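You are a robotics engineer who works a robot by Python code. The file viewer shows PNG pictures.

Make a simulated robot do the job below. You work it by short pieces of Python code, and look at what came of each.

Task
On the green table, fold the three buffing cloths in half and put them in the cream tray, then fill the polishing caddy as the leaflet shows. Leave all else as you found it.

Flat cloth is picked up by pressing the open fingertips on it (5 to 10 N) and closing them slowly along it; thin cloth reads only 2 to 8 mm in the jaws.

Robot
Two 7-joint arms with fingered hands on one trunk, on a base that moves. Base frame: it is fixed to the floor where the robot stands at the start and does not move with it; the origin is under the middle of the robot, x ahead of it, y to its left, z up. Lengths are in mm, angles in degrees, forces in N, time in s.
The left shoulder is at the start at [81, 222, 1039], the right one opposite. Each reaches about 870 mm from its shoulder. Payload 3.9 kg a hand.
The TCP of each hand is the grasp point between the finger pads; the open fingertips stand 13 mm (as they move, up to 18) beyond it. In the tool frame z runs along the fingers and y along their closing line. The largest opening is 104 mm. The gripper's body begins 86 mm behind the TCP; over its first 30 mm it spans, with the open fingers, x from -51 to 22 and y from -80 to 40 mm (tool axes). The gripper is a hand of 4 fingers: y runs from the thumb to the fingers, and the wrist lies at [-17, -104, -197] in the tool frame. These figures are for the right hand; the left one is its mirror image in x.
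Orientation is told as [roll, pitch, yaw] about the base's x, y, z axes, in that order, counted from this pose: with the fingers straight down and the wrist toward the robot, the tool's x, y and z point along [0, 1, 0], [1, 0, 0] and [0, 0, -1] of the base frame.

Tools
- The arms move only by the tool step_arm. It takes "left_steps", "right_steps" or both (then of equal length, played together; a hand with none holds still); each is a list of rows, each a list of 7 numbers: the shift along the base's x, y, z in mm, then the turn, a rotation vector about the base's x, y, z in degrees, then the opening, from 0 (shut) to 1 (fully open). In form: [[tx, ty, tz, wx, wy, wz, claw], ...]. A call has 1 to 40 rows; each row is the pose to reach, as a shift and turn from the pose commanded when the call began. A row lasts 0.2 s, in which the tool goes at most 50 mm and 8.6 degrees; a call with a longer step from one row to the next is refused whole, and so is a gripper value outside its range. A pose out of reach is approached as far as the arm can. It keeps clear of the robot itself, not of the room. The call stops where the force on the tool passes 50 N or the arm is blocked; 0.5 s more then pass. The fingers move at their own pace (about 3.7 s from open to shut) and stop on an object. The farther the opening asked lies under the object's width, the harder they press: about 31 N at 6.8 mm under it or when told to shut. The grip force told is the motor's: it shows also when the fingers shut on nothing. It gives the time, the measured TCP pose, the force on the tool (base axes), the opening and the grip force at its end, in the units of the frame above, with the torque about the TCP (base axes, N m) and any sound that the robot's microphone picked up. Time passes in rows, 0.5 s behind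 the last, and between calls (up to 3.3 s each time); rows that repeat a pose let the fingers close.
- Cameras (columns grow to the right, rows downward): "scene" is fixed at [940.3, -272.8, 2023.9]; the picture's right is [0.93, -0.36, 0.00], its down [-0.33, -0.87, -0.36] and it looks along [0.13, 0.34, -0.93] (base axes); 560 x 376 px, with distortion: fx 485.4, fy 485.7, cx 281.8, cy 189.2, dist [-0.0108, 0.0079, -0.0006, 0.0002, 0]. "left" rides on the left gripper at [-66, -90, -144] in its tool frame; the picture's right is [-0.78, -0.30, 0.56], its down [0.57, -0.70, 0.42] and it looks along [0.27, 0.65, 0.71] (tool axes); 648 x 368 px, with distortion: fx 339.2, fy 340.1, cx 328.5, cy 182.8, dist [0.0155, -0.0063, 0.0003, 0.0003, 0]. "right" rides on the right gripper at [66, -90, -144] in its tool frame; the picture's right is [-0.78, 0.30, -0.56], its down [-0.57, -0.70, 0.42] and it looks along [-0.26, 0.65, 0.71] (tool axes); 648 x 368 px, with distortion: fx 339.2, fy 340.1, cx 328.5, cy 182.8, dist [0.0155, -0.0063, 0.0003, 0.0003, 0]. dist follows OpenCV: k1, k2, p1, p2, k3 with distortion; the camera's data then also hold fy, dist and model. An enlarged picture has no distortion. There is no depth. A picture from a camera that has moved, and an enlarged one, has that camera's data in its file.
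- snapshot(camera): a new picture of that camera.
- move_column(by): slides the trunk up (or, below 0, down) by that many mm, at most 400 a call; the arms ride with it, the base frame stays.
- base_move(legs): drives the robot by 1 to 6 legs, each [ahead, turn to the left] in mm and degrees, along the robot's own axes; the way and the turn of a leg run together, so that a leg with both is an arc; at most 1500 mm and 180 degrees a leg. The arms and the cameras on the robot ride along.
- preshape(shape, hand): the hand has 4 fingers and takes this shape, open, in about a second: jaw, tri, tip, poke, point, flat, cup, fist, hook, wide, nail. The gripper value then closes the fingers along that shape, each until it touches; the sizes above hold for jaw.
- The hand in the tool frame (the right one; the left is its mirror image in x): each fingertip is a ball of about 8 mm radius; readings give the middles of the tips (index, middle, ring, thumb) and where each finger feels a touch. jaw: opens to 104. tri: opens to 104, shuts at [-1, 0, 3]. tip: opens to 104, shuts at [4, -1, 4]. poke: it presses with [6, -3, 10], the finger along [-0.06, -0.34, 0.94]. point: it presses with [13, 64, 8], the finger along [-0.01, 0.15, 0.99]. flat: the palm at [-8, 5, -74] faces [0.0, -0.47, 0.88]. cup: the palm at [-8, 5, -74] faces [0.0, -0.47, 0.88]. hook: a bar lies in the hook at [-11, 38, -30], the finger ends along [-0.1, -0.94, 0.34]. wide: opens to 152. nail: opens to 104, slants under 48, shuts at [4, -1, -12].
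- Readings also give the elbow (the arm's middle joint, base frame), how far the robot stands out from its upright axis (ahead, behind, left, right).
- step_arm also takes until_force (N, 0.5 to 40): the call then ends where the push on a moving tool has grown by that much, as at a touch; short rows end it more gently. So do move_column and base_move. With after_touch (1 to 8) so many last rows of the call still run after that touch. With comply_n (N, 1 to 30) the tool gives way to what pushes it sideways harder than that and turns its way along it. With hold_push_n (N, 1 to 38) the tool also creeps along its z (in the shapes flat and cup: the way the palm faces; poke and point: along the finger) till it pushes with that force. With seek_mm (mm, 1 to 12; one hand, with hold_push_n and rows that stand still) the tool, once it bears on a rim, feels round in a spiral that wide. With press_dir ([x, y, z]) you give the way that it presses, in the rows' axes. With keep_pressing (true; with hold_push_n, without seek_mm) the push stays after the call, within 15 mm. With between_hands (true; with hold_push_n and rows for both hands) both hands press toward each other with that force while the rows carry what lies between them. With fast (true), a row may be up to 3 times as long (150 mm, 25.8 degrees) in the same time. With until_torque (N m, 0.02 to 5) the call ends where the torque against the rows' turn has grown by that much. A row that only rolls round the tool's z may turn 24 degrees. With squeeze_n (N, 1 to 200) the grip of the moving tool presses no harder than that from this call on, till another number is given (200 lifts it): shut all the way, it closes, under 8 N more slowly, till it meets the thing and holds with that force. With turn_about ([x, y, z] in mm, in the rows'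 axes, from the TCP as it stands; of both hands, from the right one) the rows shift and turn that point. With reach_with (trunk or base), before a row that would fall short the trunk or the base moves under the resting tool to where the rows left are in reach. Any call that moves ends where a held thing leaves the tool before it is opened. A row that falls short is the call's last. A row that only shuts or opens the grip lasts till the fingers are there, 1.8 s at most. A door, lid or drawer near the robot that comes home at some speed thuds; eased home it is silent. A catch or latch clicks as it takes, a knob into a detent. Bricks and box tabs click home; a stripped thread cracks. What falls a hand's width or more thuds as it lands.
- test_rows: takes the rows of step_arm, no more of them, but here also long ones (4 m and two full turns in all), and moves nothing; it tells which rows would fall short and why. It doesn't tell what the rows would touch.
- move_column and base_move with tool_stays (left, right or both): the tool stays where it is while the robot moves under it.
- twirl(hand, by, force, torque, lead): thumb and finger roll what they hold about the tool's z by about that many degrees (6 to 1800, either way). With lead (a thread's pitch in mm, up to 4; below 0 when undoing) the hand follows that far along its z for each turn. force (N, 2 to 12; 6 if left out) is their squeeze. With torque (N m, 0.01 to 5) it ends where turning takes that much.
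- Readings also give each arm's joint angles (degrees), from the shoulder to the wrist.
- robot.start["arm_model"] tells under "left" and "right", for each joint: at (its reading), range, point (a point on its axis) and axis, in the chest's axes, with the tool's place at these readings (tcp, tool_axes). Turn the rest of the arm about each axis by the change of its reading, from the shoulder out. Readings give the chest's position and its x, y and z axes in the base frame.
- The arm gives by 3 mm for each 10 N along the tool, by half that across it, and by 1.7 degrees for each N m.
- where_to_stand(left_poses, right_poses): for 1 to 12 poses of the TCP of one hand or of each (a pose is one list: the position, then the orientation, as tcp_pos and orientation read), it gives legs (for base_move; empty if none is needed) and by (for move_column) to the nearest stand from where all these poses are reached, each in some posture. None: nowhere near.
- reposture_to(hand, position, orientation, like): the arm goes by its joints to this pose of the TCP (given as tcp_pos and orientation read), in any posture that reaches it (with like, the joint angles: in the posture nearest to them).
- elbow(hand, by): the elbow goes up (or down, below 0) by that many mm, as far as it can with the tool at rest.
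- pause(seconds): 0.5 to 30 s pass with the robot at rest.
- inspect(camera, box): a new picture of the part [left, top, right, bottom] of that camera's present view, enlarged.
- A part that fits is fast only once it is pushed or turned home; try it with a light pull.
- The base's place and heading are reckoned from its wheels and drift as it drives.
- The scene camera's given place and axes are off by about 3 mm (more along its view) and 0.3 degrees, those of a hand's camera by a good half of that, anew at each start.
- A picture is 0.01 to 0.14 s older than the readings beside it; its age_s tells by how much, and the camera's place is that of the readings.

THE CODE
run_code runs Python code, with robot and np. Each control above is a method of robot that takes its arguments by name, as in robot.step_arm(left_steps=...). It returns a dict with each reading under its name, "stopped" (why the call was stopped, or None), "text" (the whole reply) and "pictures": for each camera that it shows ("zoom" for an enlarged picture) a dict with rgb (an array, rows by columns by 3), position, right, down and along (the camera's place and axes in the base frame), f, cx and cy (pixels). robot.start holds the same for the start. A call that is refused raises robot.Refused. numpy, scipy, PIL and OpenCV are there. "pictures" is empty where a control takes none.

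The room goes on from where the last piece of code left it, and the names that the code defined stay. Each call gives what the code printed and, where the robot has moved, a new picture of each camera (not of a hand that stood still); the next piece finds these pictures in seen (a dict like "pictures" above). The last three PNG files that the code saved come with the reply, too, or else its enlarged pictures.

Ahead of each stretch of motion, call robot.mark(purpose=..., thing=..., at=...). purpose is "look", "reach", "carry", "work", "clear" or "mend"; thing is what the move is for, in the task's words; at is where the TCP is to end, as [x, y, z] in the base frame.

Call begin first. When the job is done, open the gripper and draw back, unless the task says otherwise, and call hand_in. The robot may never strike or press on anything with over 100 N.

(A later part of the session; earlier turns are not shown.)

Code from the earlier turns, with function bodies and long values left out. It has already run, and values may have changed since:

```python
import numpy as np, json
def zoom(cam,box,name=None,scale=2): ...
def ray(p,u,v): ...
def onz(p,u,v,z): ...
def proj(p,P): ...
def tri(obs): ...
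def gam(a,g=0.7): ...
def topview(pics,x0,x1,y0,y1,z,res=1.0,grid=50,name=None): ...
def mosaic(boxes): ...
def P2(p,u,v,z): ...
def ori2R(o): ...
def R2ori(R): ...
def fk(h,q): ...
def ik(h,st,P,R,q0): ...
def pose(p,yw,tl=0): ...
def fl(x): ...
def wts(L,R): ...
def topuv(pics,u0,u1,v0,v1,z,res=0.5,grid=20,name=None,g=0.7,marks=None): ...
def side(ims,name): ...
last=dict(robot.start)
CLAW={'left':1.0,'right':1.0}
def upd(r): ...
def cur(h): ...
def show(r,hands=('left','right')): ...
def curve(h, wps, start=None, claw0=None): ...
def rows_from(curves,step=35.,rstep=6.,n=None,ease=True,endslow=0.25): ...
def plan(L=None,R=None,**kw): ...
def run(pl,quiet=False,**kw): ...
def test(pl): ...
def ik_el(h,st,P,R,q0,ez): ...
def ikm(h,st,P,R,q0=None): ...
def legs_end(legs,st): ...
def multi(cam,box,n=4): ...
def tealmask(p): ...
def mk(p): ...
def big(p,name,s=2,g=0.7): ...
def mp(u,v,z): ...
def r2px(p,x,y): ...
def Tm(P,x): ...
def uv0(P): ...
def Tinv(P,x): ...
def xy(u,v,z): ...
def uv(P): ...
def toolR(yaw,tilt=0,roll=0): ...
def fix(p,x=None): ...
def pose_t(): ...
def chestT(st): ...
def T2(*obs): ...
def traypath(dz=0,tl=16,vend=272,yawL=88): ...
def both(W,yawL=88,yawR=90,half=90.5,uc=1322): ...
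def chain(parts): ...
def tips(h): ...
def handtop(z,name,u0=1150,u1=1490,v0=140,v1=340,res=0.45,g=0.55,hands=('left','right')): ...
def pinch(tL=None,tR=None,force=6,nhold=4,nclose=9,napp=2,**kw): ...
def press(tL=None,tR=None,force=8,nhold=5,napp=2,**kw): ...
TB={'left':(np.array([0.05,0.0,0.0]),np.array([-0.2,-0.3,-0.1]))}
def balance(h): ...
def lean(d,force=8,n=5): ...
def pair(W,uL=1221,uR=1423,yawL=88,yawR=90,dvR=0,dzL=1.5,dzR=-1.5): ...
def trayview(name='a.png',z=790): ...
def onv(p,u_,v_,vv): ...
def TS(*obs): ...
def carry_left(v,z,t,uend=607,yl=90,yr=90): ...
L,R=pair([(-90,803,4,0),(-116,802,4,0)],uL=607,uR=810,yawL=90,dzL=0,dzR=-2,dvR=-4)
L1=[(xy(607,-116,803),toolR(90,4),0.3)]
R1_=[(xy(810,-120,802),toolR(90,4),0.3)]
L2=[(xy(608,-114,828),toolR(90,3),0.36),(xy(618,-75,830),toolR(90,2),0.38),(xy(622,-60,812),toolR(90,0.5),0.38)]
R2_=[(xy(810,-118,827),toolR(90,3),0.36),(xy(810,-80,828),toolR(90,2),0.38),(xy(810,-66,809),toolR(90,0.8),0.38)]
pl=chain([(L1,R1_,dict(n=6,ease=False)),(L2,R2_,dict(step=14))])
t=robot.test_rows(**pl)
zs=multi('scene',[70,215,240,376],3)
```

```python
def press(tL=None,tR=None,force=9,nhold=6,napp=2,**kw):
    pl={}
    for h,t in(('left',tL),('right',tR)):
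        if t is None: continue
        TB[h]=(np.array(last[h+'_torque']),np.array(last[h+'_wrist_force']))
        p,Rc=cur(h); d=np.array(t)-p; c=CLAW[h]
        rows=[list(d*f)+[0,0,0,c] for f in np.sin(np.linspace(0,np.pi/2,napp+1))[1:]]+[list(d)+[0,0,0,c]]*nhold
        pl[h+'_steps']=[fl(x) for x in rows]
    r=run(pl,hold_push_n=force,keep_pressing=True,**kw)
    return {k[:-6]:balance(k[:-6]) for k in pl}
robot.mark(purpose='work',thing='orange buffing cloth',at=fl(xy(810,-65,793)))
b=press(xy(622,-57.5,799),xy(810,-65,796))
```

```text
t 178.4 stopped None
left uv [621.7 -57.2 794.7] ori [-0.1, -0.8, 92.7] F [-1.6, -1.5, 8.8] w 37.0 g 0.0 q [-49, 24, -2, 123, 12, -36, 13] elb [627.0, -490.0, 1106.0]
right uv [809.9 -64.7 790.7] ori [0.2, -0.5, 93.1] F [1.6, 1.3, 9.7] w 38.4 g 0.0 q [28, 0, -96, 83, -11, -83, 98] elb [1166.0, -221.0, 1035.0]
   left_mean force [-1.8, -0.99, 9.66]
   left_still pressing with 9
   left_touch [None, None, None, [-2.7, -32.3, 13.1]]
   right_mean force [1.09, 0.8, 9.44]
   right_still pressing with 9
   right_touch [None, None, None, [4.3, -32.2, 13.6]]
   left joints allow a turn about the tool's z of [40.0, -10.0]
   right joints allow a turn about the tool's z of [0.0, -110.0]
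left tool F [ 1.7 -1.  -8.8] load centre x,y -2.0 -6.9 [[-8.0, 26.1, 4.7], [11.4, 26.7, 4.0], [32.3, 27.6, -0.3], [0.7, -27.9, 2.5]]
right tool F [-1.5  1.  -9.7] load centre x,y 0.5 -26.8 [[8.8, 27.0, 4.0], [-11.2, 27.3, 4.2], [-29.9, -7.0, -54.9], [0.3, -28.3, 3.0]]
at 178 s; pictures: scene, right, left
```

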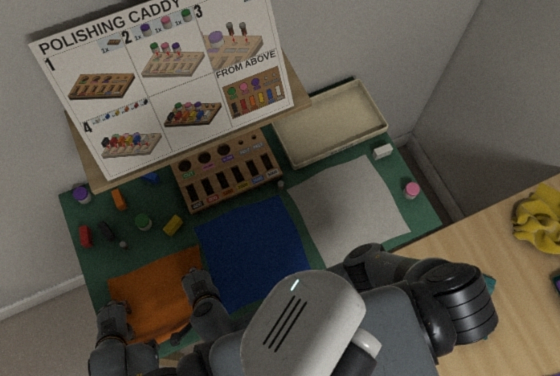

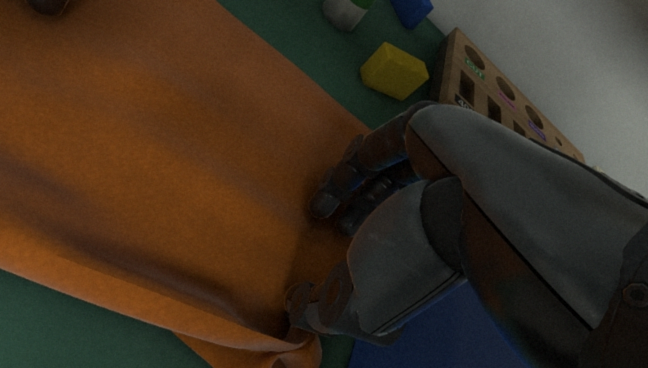

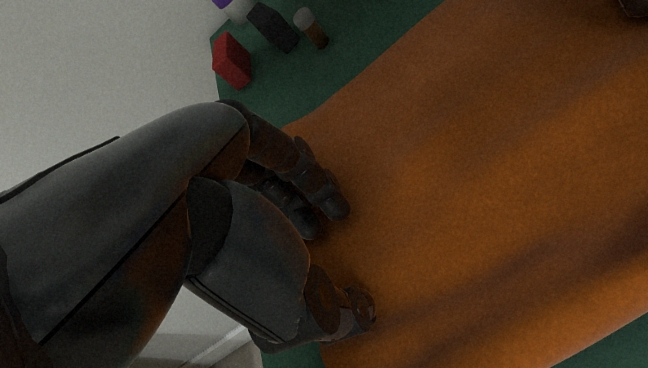

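```python
b=lean({'right':-0.9},force=9,n=4); balance('left')
```

```text
t 179.5 stopped None
right uv [809.9 -64.7 790.3] ori [0.0, 0.2, 93.2] F [2.0, 1.7, 8.9] w 39.6 g 0.0 q [28, 0, -95, 83, -10, -83, 97] elb [1165.0, -220.0, 1035.0]
   left_mean force [-1.9, -1.52, 8.45]
   left_still pressing with 9
   left_touch [None, None, None, [-3.7, -31.9, 12.8]]
   right_mean force [2.02, 1.83, 8.62]
   right_still pressing with 9
   right joints allow a turn about the tool's z of [0.0, -110.0]
right tool F [-2.   1.3 -8.9] load centre x,y -3.9 -10.3 [[8.8, 27.0, 4.0], [-11.2, 27.3, 4.2], [-29.9, -7.0, -54.9], [0.3, -28.3, 3.0]]
left tool F [ 2.  -1.  -8.3] load centre x,y 0.6 -16.8 [[-9.3, 28.1, 4.3], [11.4, 26.7, 4.0], [32.3, 27.6, -0.3], [0.6, -28.5, 2.8]]
at 180 s; pictures: scene
```

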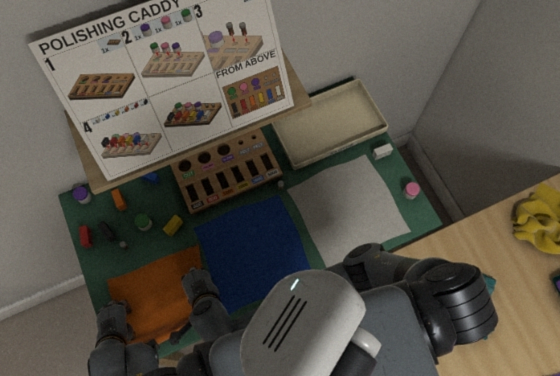

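```python
def shut(d,force=9,n=10,squeeze=28):
    pl={}
    for h,a in d.items():
        w=cur(h)[1][:,0]*(-a)
        pl[h+'_steps']=[fl([0,0,0,*w,CLAW[h]])]*1+[fl([0,0,0,*w,0])]*n
    r=run(pl,hold_push_n=force,squeeze_n=squeeze); print([r[h+'_fingertips'] for h in d]); return r
r=shut({'left':-0.25,'right':-0.2})
zs=multi('scene',[70,215,240,376],3); topuv([zs],540,900,-200,160,784,0.4,20,'a.png',g=0.6)
```

```text
t 184.1 stopped None
left uv [622.8 -56.4 795.7] ori [-0.2, -1.0, 92.8] F [1.4, -1.0, 11.0] w 0.0 g 28.5 q [-49, 23, -2, 123, 12, -36, 13] elb [628.0, -491.0, 1106.0]
right uv [808.7 -65.  791.3] ori [0.4, 0.2, 92.7] F [0.6, 0.5, 9.3] w 3.6 g 27.9 q [28, 0, -95, 83, -11, -83, 97] elb [1165.0, -222.0, 1034.0]
   left_mean force [0.3, 0.41, 9.4]
   right_mean force [0.39, 0.98, 9.58]
   left joints allow a turn about the tool's z of [40.0, -10.0]
   right joints allow a turn about the tool's z of [0.0, -110.0]
[[[-7.5, 9.4, 2.3], [11.0, 5.3, 5.1], [29.1, 1.4, 0.6], [0.4, -6.2, 3.2]], [[8.1, 8.9, 3.9], [-11.1, 9.1, 1.8], [-30.3, -5.0, -64.0], [-0.1, -0.1, -0.6]]]
at 184 s; pictures: scene, right, left, a.png
```

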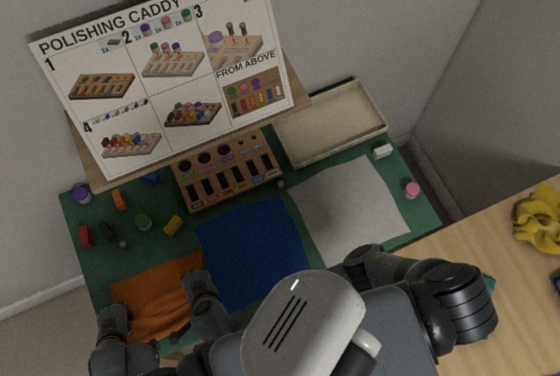

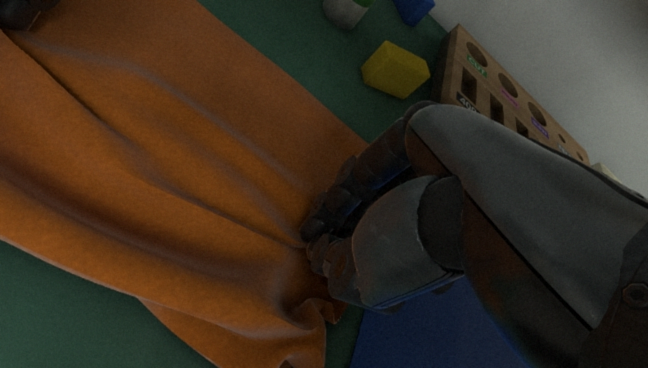

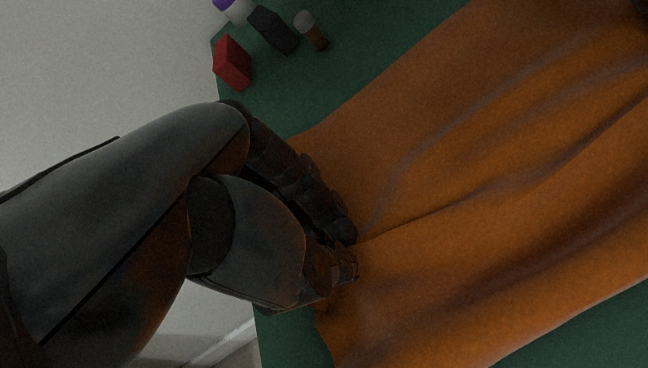

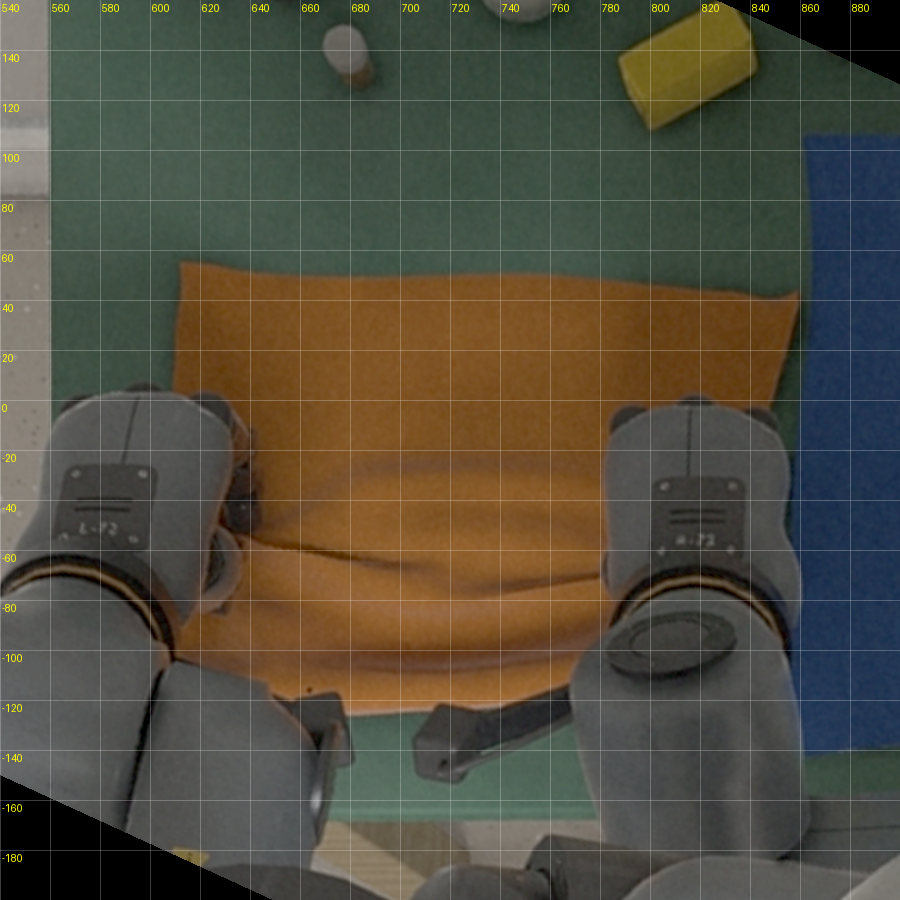

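```python
L=[(xy(623,-55,830),toolR(90,2),0),(xy(624,-35,945),toolR(90,8),0)]
R=[(xy(809,-62,826),toolR(90,2),0),(xy(808,-38,942),toolR(90,8),0)]
pl=plan(L=L,R=R,step=14); t=robot.test_rows(**pl); print(t['text'][:300])
```

```text
every row is in reach
left fingertips at the last pose, as now bent (base frame): [[664.0, 33.0, 939.0], [645.0, 27.0, 936.0], [627.0, 22.0, 940.0], [656.0, 17.0, 937.0]]
right fingertips at the last pose, as now bent (base frame): [[834.0, 39.0, 935.0], [853.0, 40.0, 937.0], [872.0, 19.0, 1001.0],
at 184 s; pictures: scene
```

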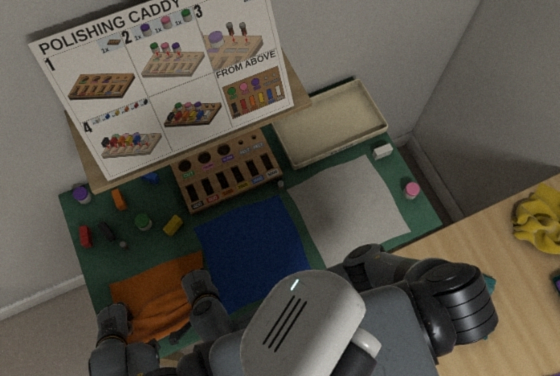

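```python
r=run(pl)
zs=zoom('scene',[60,215,240,360],'a.png'); big(robot.snapshot(camera='left')['pictures']['left'],'b.png'); big(robot.snapshot(camera='right')['pictures']['right'],'c.png')
```

```text
t 185.4 stopped stopped in row 5 (right hand): the held thing left the tool; the commanded pose is now the measured one
left uv [621.7 -55.5 837.9] ori [-0.3, -1.8, 92.8] F [0.0, -0.1, -0.7] w 0.0 g 27.8 q [-52, 25, 0, 131, 14, -39, 15] elb [620.0, -502.0, 1123.0]
right uv [810.4 -59.8 833.5] ori [-0.4, -2.3, 93.0] F [0.2, 0.0, -0.3] w 0.0 g 22.2 q [28, 0, -93, 90, -12, -89, 94] elb [1170.0, -217.0, 1036.0]
   left joints allow a turn about the tool's z of [40.0, -10.0]
   right joints allow a turn about the tool's z of [10.0, -100.0]
   stopped in row 5 (right hand) the held thing left the tool; the commanded pose is now the measured one
at 185 s; pictures: scene, right, left, a.png, b.png, c.png
```

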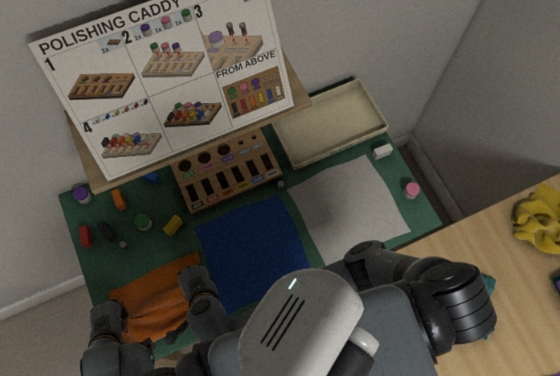

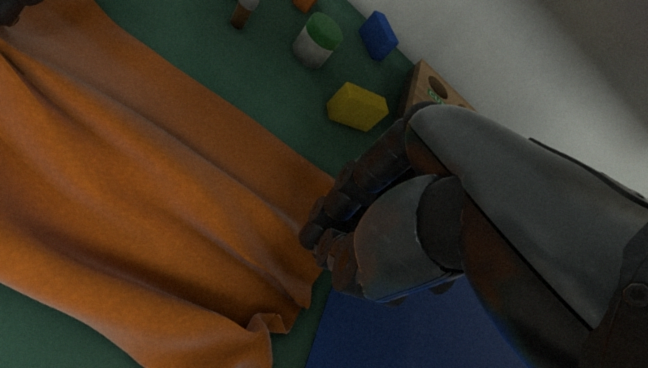

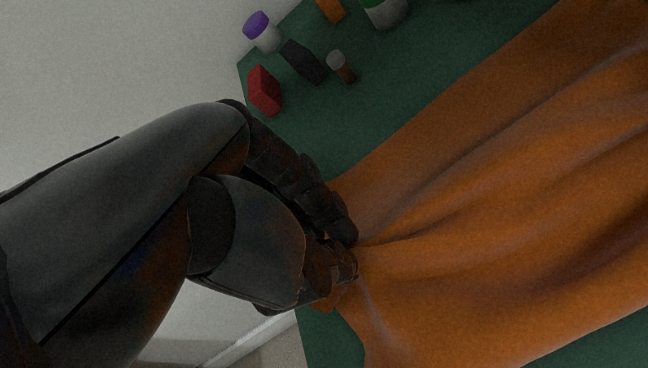

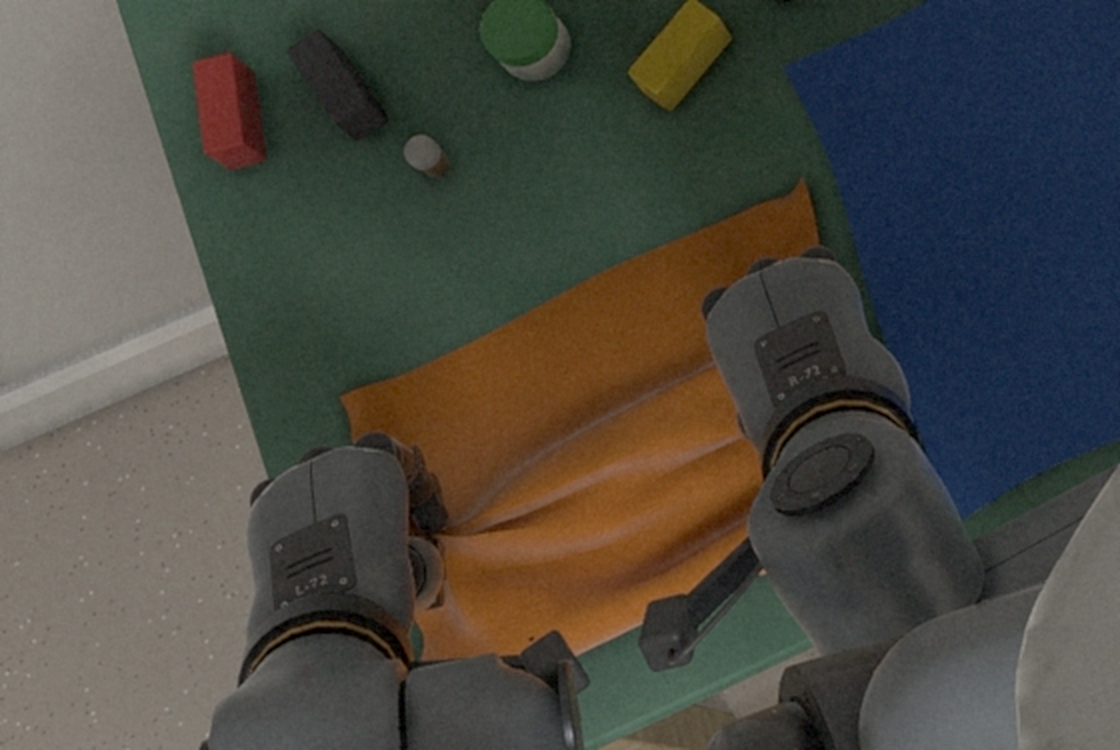

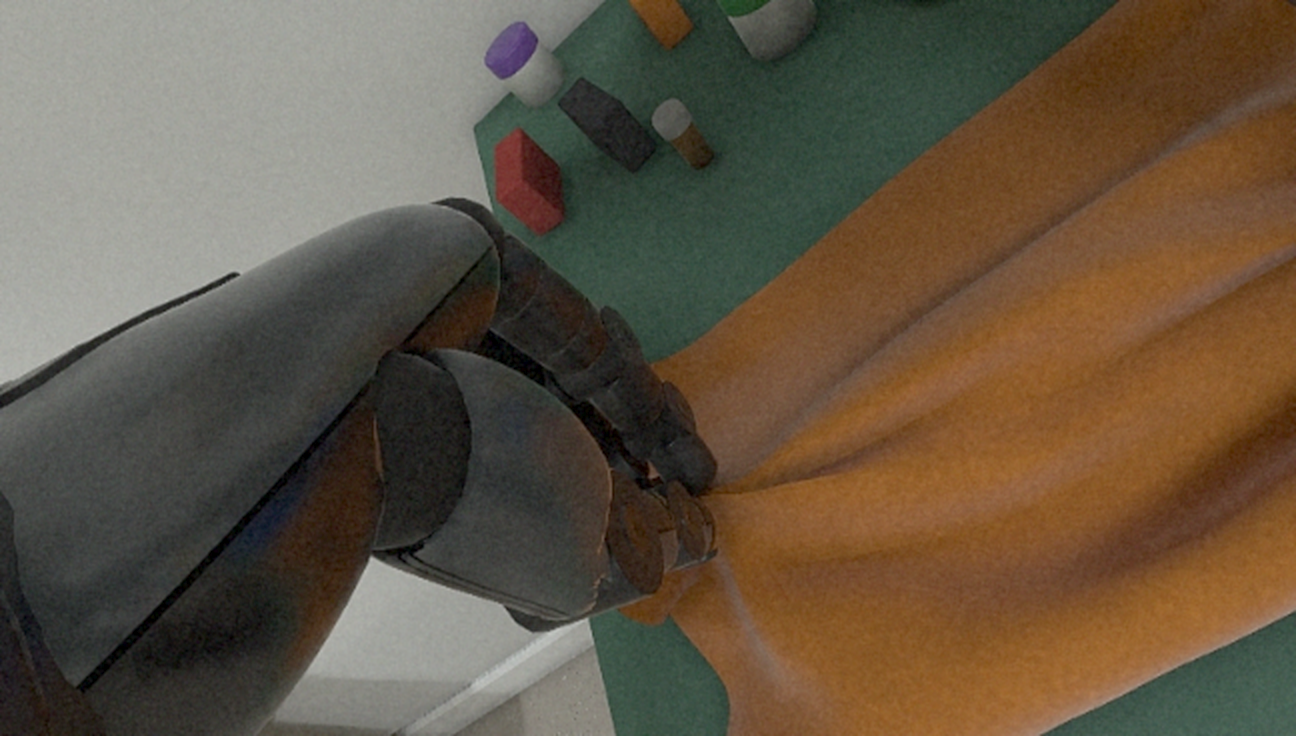

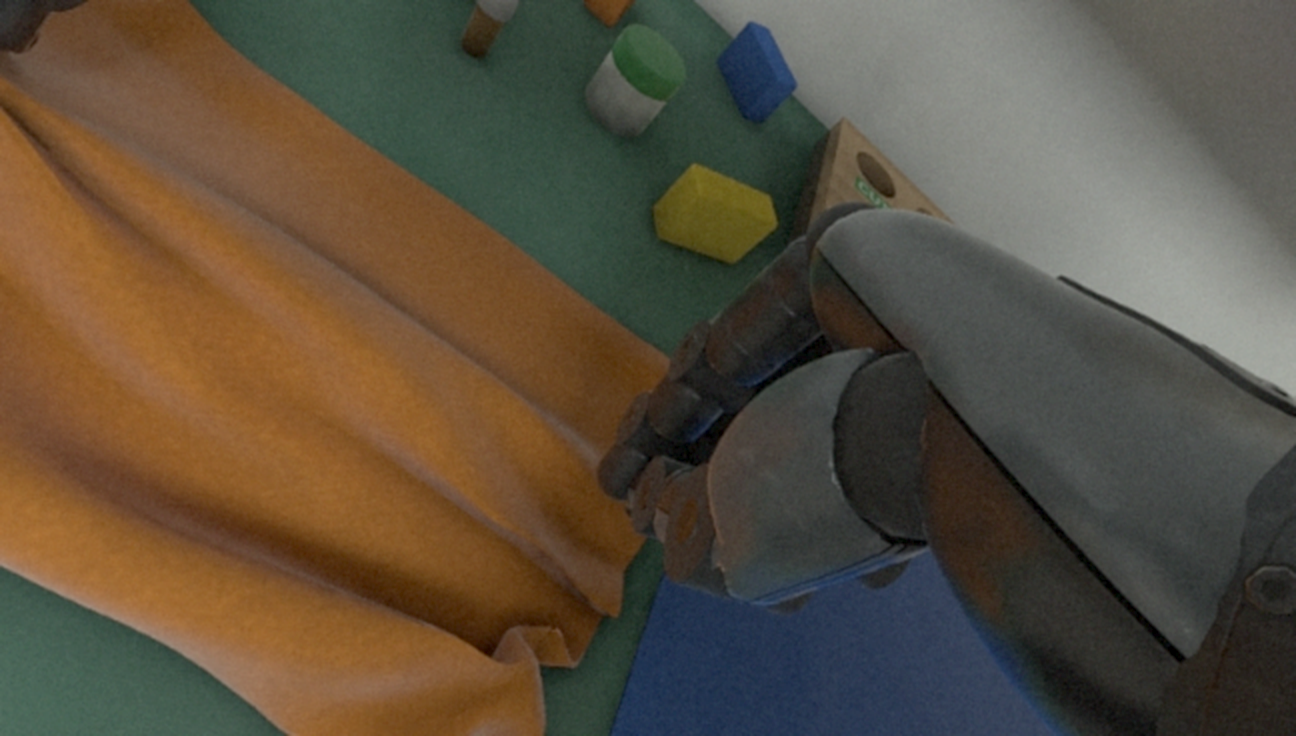

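```python
print(last['right_fingertips'])
pr=robot.snapshot(camera='right')['pictures']['right']
zr=zoom('right',[150,170,390,368],'a.png',scale=1.8)
topuv([fix(pr),fix(zr)],720,880,-150,70,779,0.25,10,'b.png',g=0.55,marks=list(tips('right')))
zs=multi('scene',[130,225,230,340],3); topuv([zs],720,880,-150,70,783,0.25,10,'c.png',g=0.55)
```

```text
[[7.3, 5.5, 3.3], [-11.1, 6.0, 0.7], [-30.3, -5.0, -64.0], [-1.6, 3.7, -1.9]]
at 185 s; pictures: a.png, b.png, c.png
```

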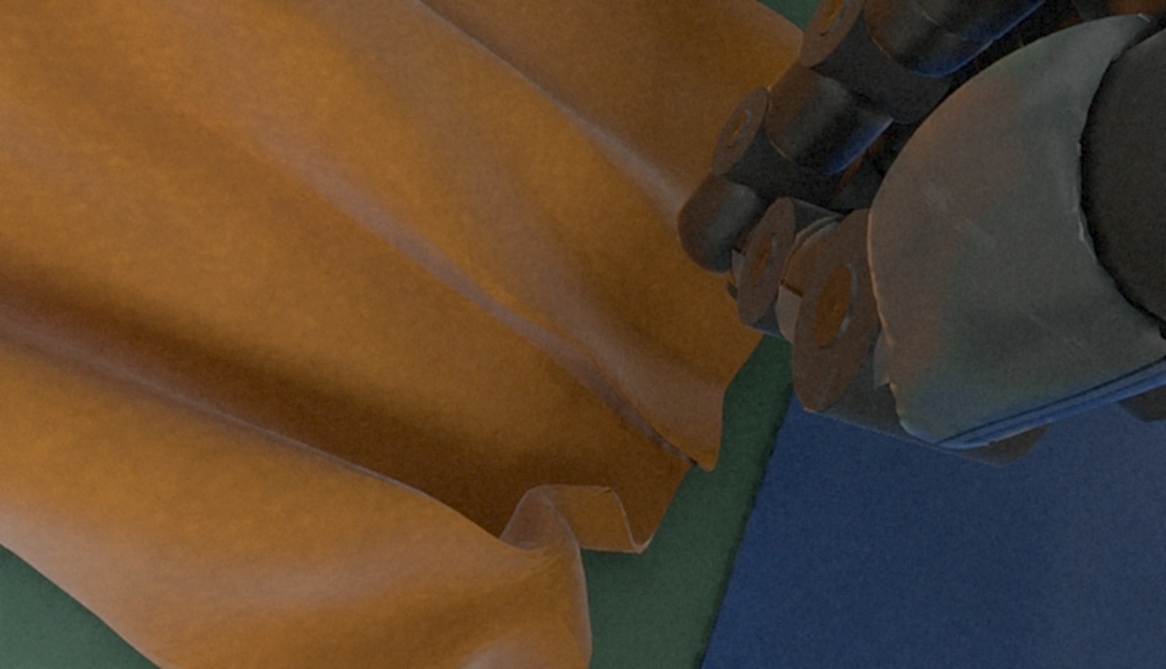

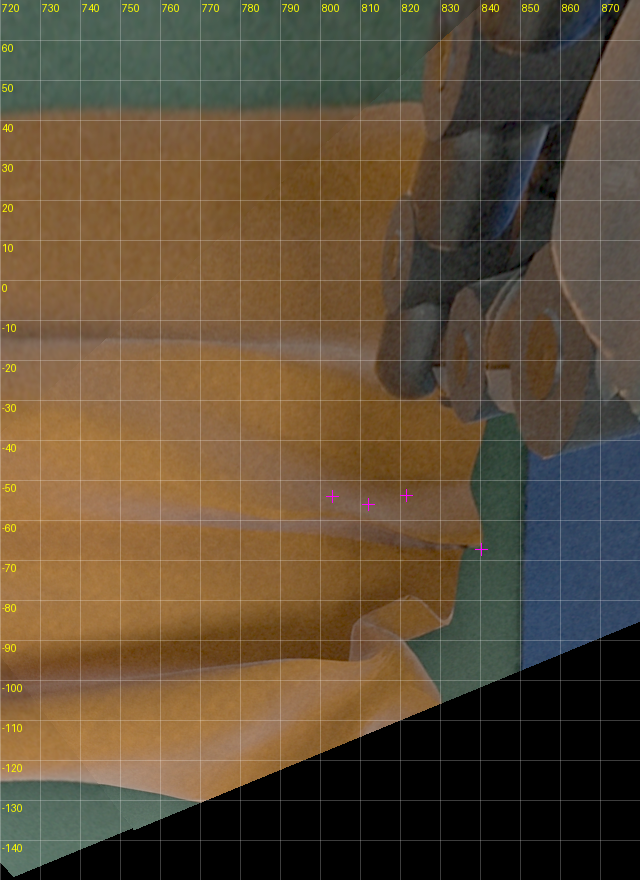

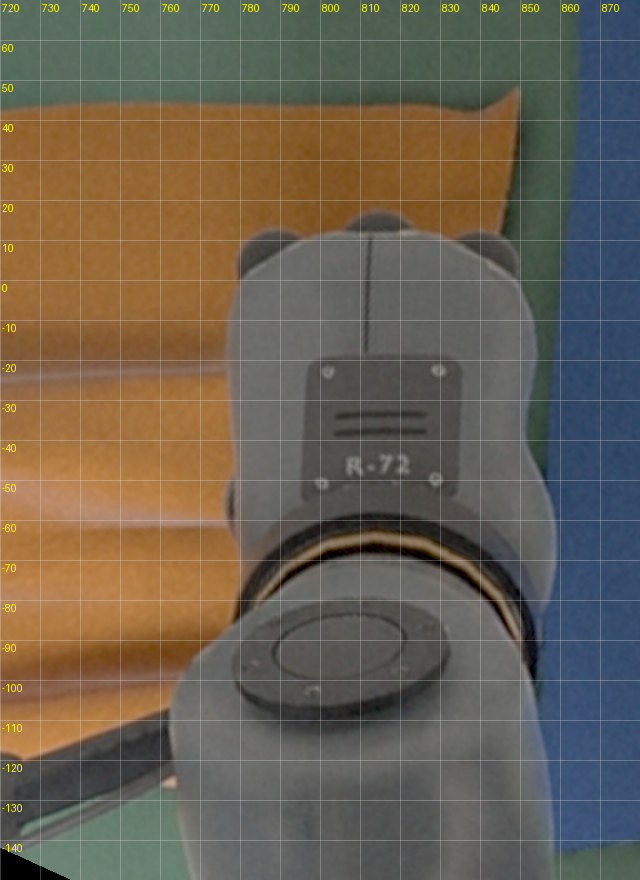

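```python
robot.mark(purpose='mend',thing='orange buffing cloth',at=fl(xy(804,-65,791)))
pl=chain([(None,[(xy(805,-64,822),toolR(90,0.5),0.3)],dict(n=6)),(None,[(xy(804,-65,805),toolR(90,0),0.3)],dict(n=3))])
r=run(pl); print(tips('right'))
b=press(tR=xy(804,-65,794),force=8,nhold=5)
zr=zoom('right',[190,130,430,350],'a.png',scale=1.8)
```

```text
t 187.7 stopped None
right uv [804.4 -65.2 804.8] ori [-0.1, 0.0, 93.0] F [0.2, 0.1, -0.2] w 31.2 g 0.0 q [27, -1, -94, 85, -11, -85, 95] elb [1162.0, -224.0, 1033.0]
   right joints allow a turn about the tool's z of [0.0, -110.0]
[[795.  -42.  801. ]
 [815.1 -41.2 800.8]
 [833.8 -72.2 859.1]
 [804.9 -89.8 801.7]]
t 189.6 stopped None
right uv [802.6 -65.1 791.2] ori [0.0, 0.2, 93.1] F [1.2, -0.5, 7.5] w 31.7 g 7.0 q [26, -2, -94, 82, -12, -83, 96] elb [1158.0, -226.0, 1033.0]
   left_mean force [-0.11, -0.03, -0.38]
   right_mean force [0.83, -0.41, 8.65]
   right_still pressing with 8
   right joints allow a turn about the tool's z of [0.0, -110.0]
right tool F [-1.  -0.7 -7.7] load centre x,y -6.2 -30.3 [[9.4, 23.2, 3.8], [-10.7, 24.0, 4.0], [-29.5, -7.0, -54.2], [-0.3, -23.9, 3.3]]
at 190 s; pictures: scene, right, a.png
```

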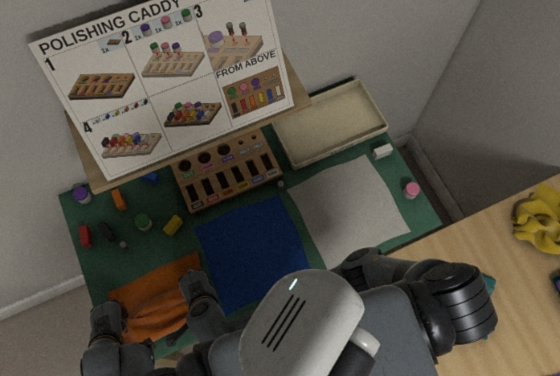

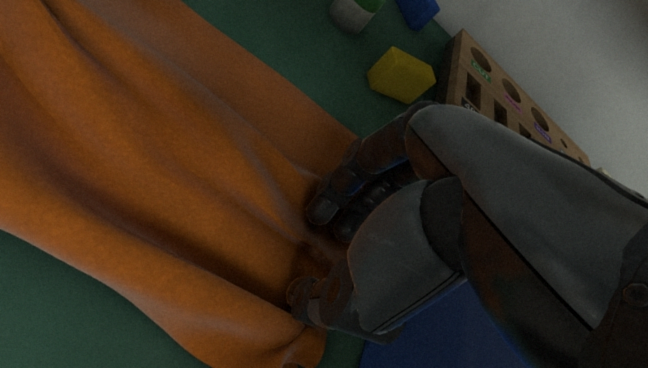

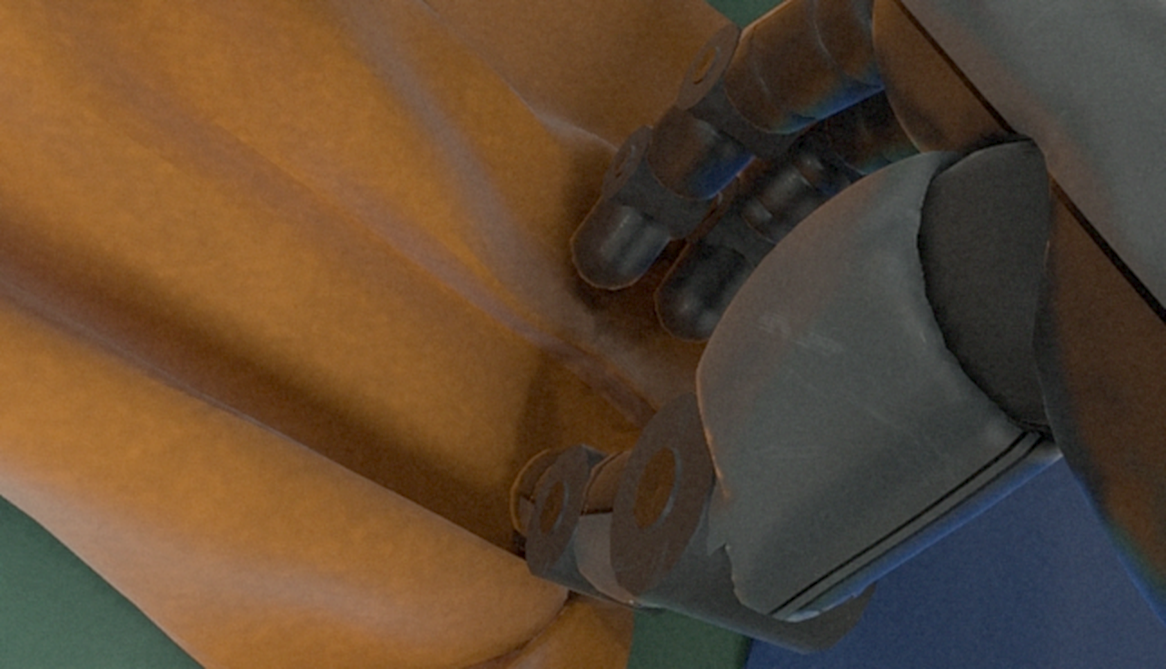

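```python
b=lean({'right':-0.9},force=8,n=3)
a=-0.5 if b['right'][1]<-20 else (0.4 if b['right'][1]>20 else 0)
r=shut({'right':a},force=8,n=8,squeeze=18)
zr=zoom('right',[190,130,430,350],'a.png',scale=1.8)
r=run(plan(R=[(xy(804,-62,833),toolR(90,2),0)],step=10)); print(r['right_fingertips'])
```

```text
t 190.7 stopped None
right uv [802.  -65.2 789.9] ori [0.1, 1.0, 93.1] F [0.3, -1.5, 8.4] w 26.4 g 0.8 q [26, -2, -94, 82, -11, -83, 96] elb [1158.0, -226.0, 1033.0]
   right_still pressing with 8
   right joints allow a turn about the tool's z of [0.0, -100.0]
right tool F [ 0.  -1.8 -8.6] load centre x,y -3.0 -7.2 [[8.0, 19.0, 2.2], [-11.5, 20.4, 3.1], [-29.8, -6.1, -57.4], [-0.2, -20.0, 2.1]]
t 193.2 stopped None
right uv [802.  -63.1 790.4] ori [0.2, 0.4, 93.1] F [0.0, 3.6, 9.0] w 6.2 g 17.7 q [26, -2, -94, 82, -11, -82, 96] elb [1158.0, -226.0, 1033.0]
   left_mean force [-0.06, -0.2, -0.26]
   right_mean force [-0.08, 2.95, 8.11]
   right joints allow a turn about the tool's z of [0.0, -100.0]
[[[8.3, 11.8, 4.1], [-11.0, 8.8, 3.3], [-29.5, -5.0, -64.7], [2.1, -2.9, -0.1]]]
t 194.8 stopped None
right uv [806.  -63.5 829. ] ori [-0.5, -1.5, 92.8] F [0.3, -0.1, -0.1] w 6.5 g 18.2 q [30, 0, -95, 89, -10, -89, 96] elb [1166.0, -210.0, 1040.0]
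   right joints allow a turn about the tool's z of [10.0, -110.0]
[[8.3, 11.8, 4.1], [-11.0, 8.8, 3.3], [-29.5, -5.0, -64.7], [0.7, -2.7, 0.4]]
at 195 s; pictures: scene, right, a.png
```

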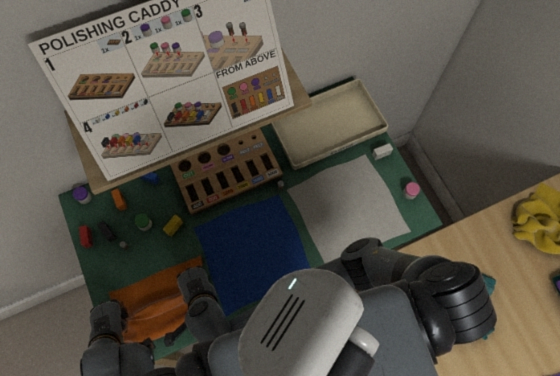

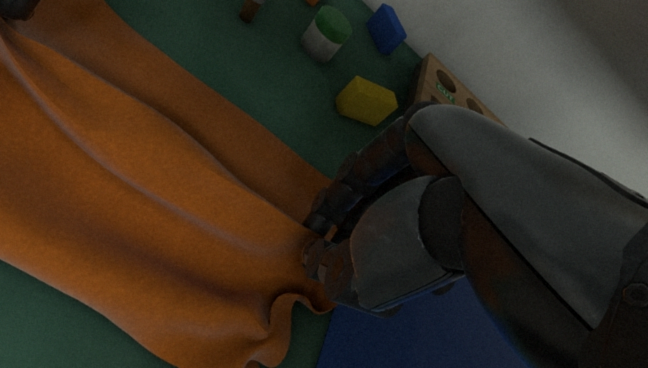

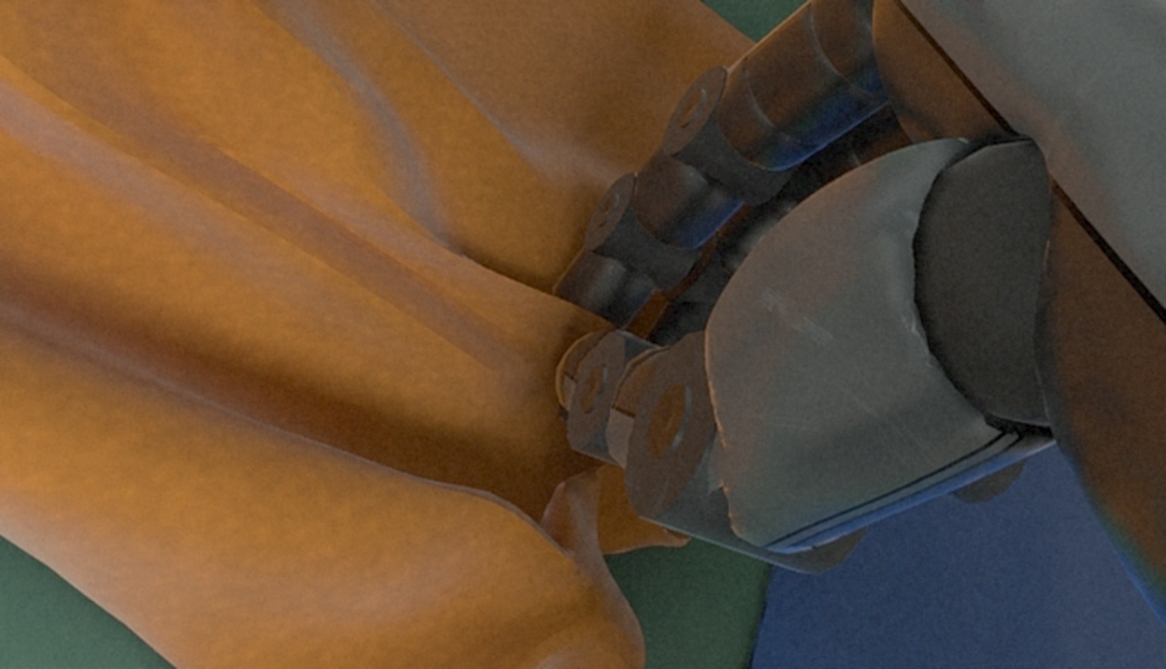

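```python
robot.mark(purpose='work',thing='orange buffing cloth',at=fl(xy(805,-20,948)))
L=[(xy(623,-50,890),toolR(90,5),0),(xy(623,-15,952),toolR(90,8),0)]
R=[(xy(805,-56,886),toolR(90,5),0),(xy(805,-19,948),toolR(90,8),0)]
pl=plan(L=L,R=R,step=14); t=robot.test_rows(**pl); print(t['text'][:100])
r=run(pl)
zs=zoom('scene',[60,215,240,360],'a.png'); big(robot.snapshot(camera='left')['pictures']['left'],'b.png'); big(robot.snapshot(camera='right')['pictures']['right'],'c.png')
```

```text
every row is in reach
left fingertips at the last pose, as now bent (base frame): [[663.0, 53.0, 950
t 197.4 stopped None
left uv [623.7 -14.6 952.3] ori [-0.1, -7.9, 92.8] F [0.1, -0.5, -0.5] w 0.0 g 27.8 q [-57, 44, 8, 144, 13, -40, 36] elb [543.0, -484.0, 1188.0]
right uv [804.5 -19.2 948.3] ori [0.4, -7.8, 92.9] F [0.2, -0.3, -0.1] w 6.5 g 18.1 q [38, -1, -86, 100, -9, -100, 89] elb [1162.0, -176.0, 1063.0]
   left joints allow a turn about the tool's z of [20.0, -30.0]
   right joints allow a turn about the tool's z of [10.0, -200.0]
at 198 s; pictures: scene, right, left, a.png, b.png, c.png
```

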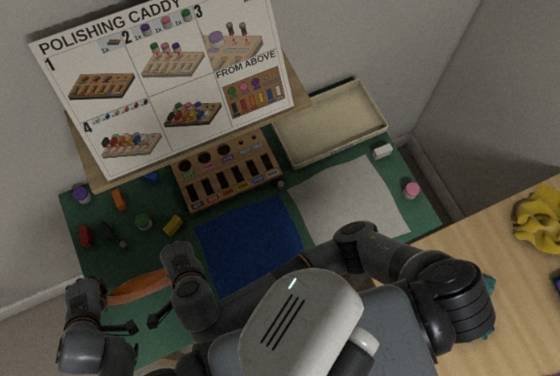

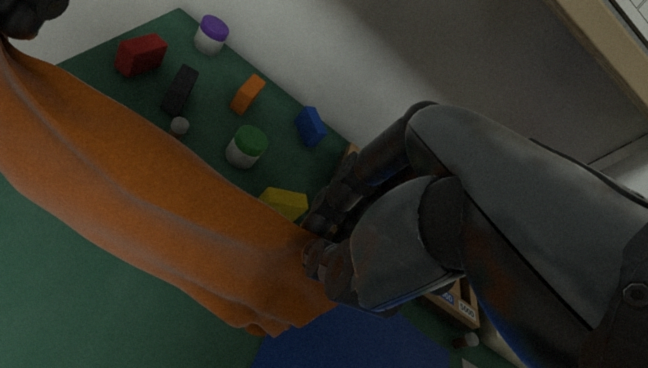

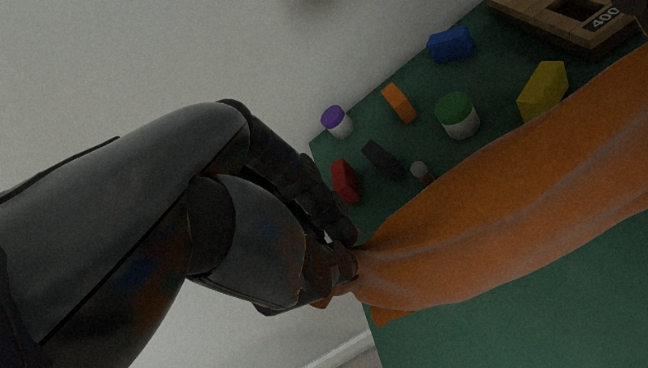

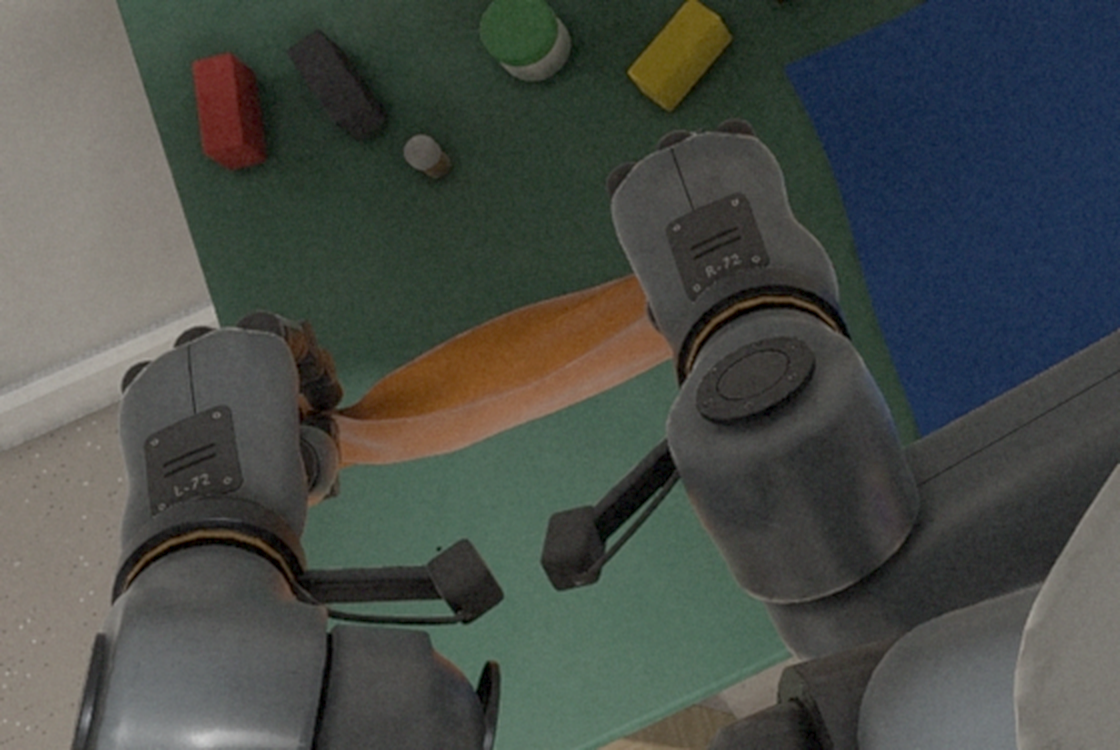

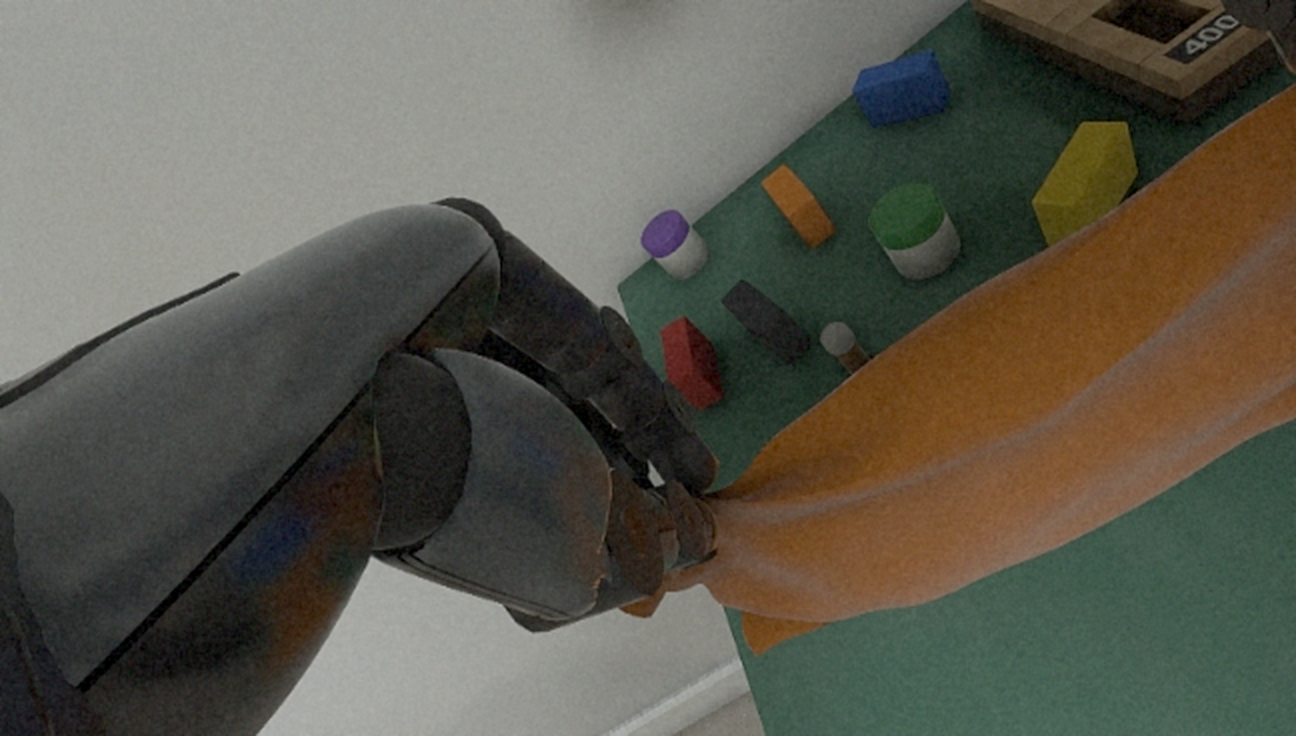

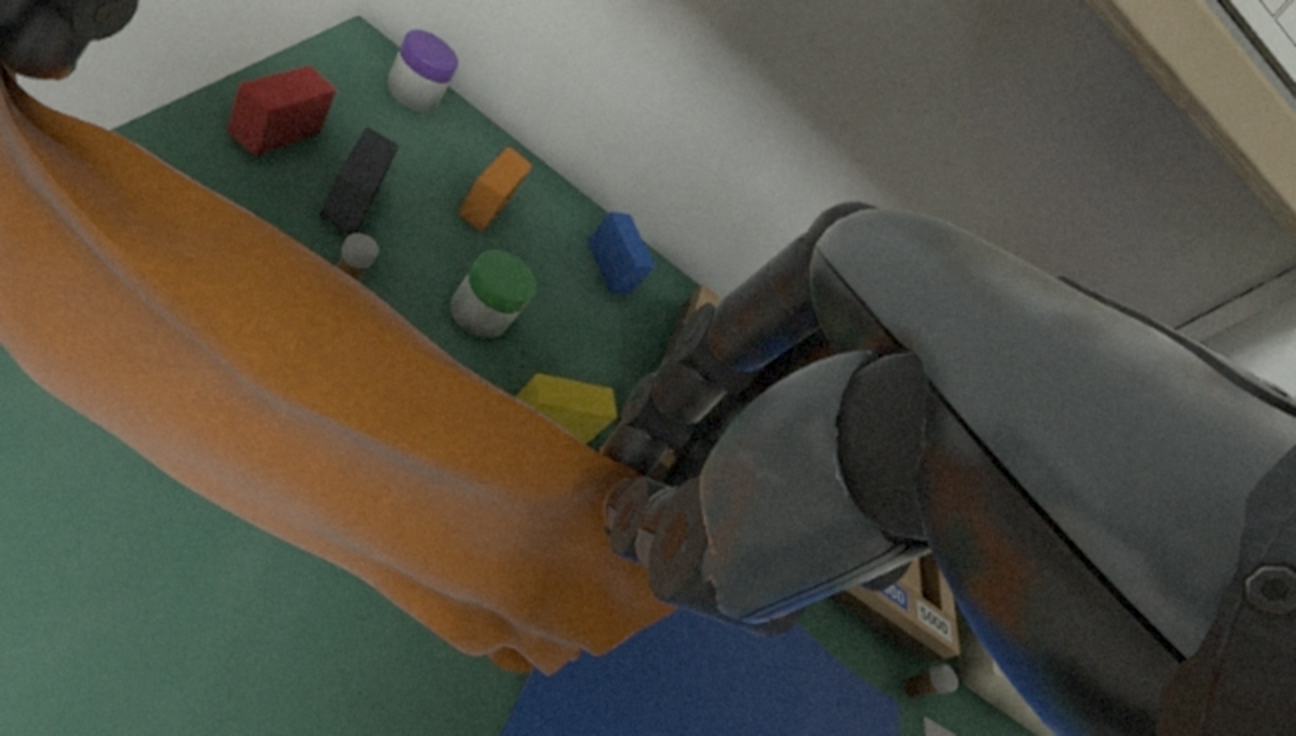

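```python
L8=robot.snapshot(camera='left')['pictures']['left'];R8=robot.snapshot(camera='right')['pictures']['right']
a,b=fix(L8),fix(R8)
for vv in (-50,-35,-20,-5):
    print(vv,'L',[onv(a,u_/2,v_/2,vv)[[0,2]].tolist() for u_,v_ in [(760,654),(900,603),(1100,510),(1290,420)]],'R',[onv(b,u_/2,v_/2,vv)[[0,2]].tolist() for u_,v_ in [(35,380),(250,515),(470,650),(545,672)]])
print('scene',[[onv(zs,u_/2,v_/2,vv)[[0,2]].tolist() for u_,v_ in [(400,462),(530,410)]] for vv in (-50,-35,-20)])
zR=zoom('right',[120,220,360,368],'b.png',scale=1.8); zL=zoom('left',[290,220,530,368],'c.png',scale=1.8)
```

```text
-50 L [[624.2, 926.5], [658.3, 913.6], [708.0, 905.8], [750.7, 900.0]] R [[675.6, 906.0], [727.0, 898.4], [793.8, 890.5], [812.8, 901.0]]
-35 L [[611.0, 894.9], [652.0, 879.4], [711.9, 870.0], [763.3, 863.0]] R [[663.3, 872.9], [724.4, 863.8], [804.1, 854.4], [826.8, 867.0]]
-20 L [[597.8, 863.3], [645.8, 845.2], [715.8, 834.2], [775.8, 825.9]] R [[650.9, 839.7], [721.9, 829.2], [814.4, 818.3], [840.7, 832.9]]
-5 L [[584.6, 831.7], [639.5, 811.0], [719.7, 798.3], [788.4, 788.9]] R [[638.5, 806.6], [719.3, 794.6], [824.7, 782.2], [854.6, 798.8]]
scene [[[663.2, 958.4], [718.0, 950.2]], [[649.4, 901.5], [707.1, 892.8]], [[635.5, 844.5], [696.2, 835.3]]]
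at 198 s; pictures: b.png, c.png
```

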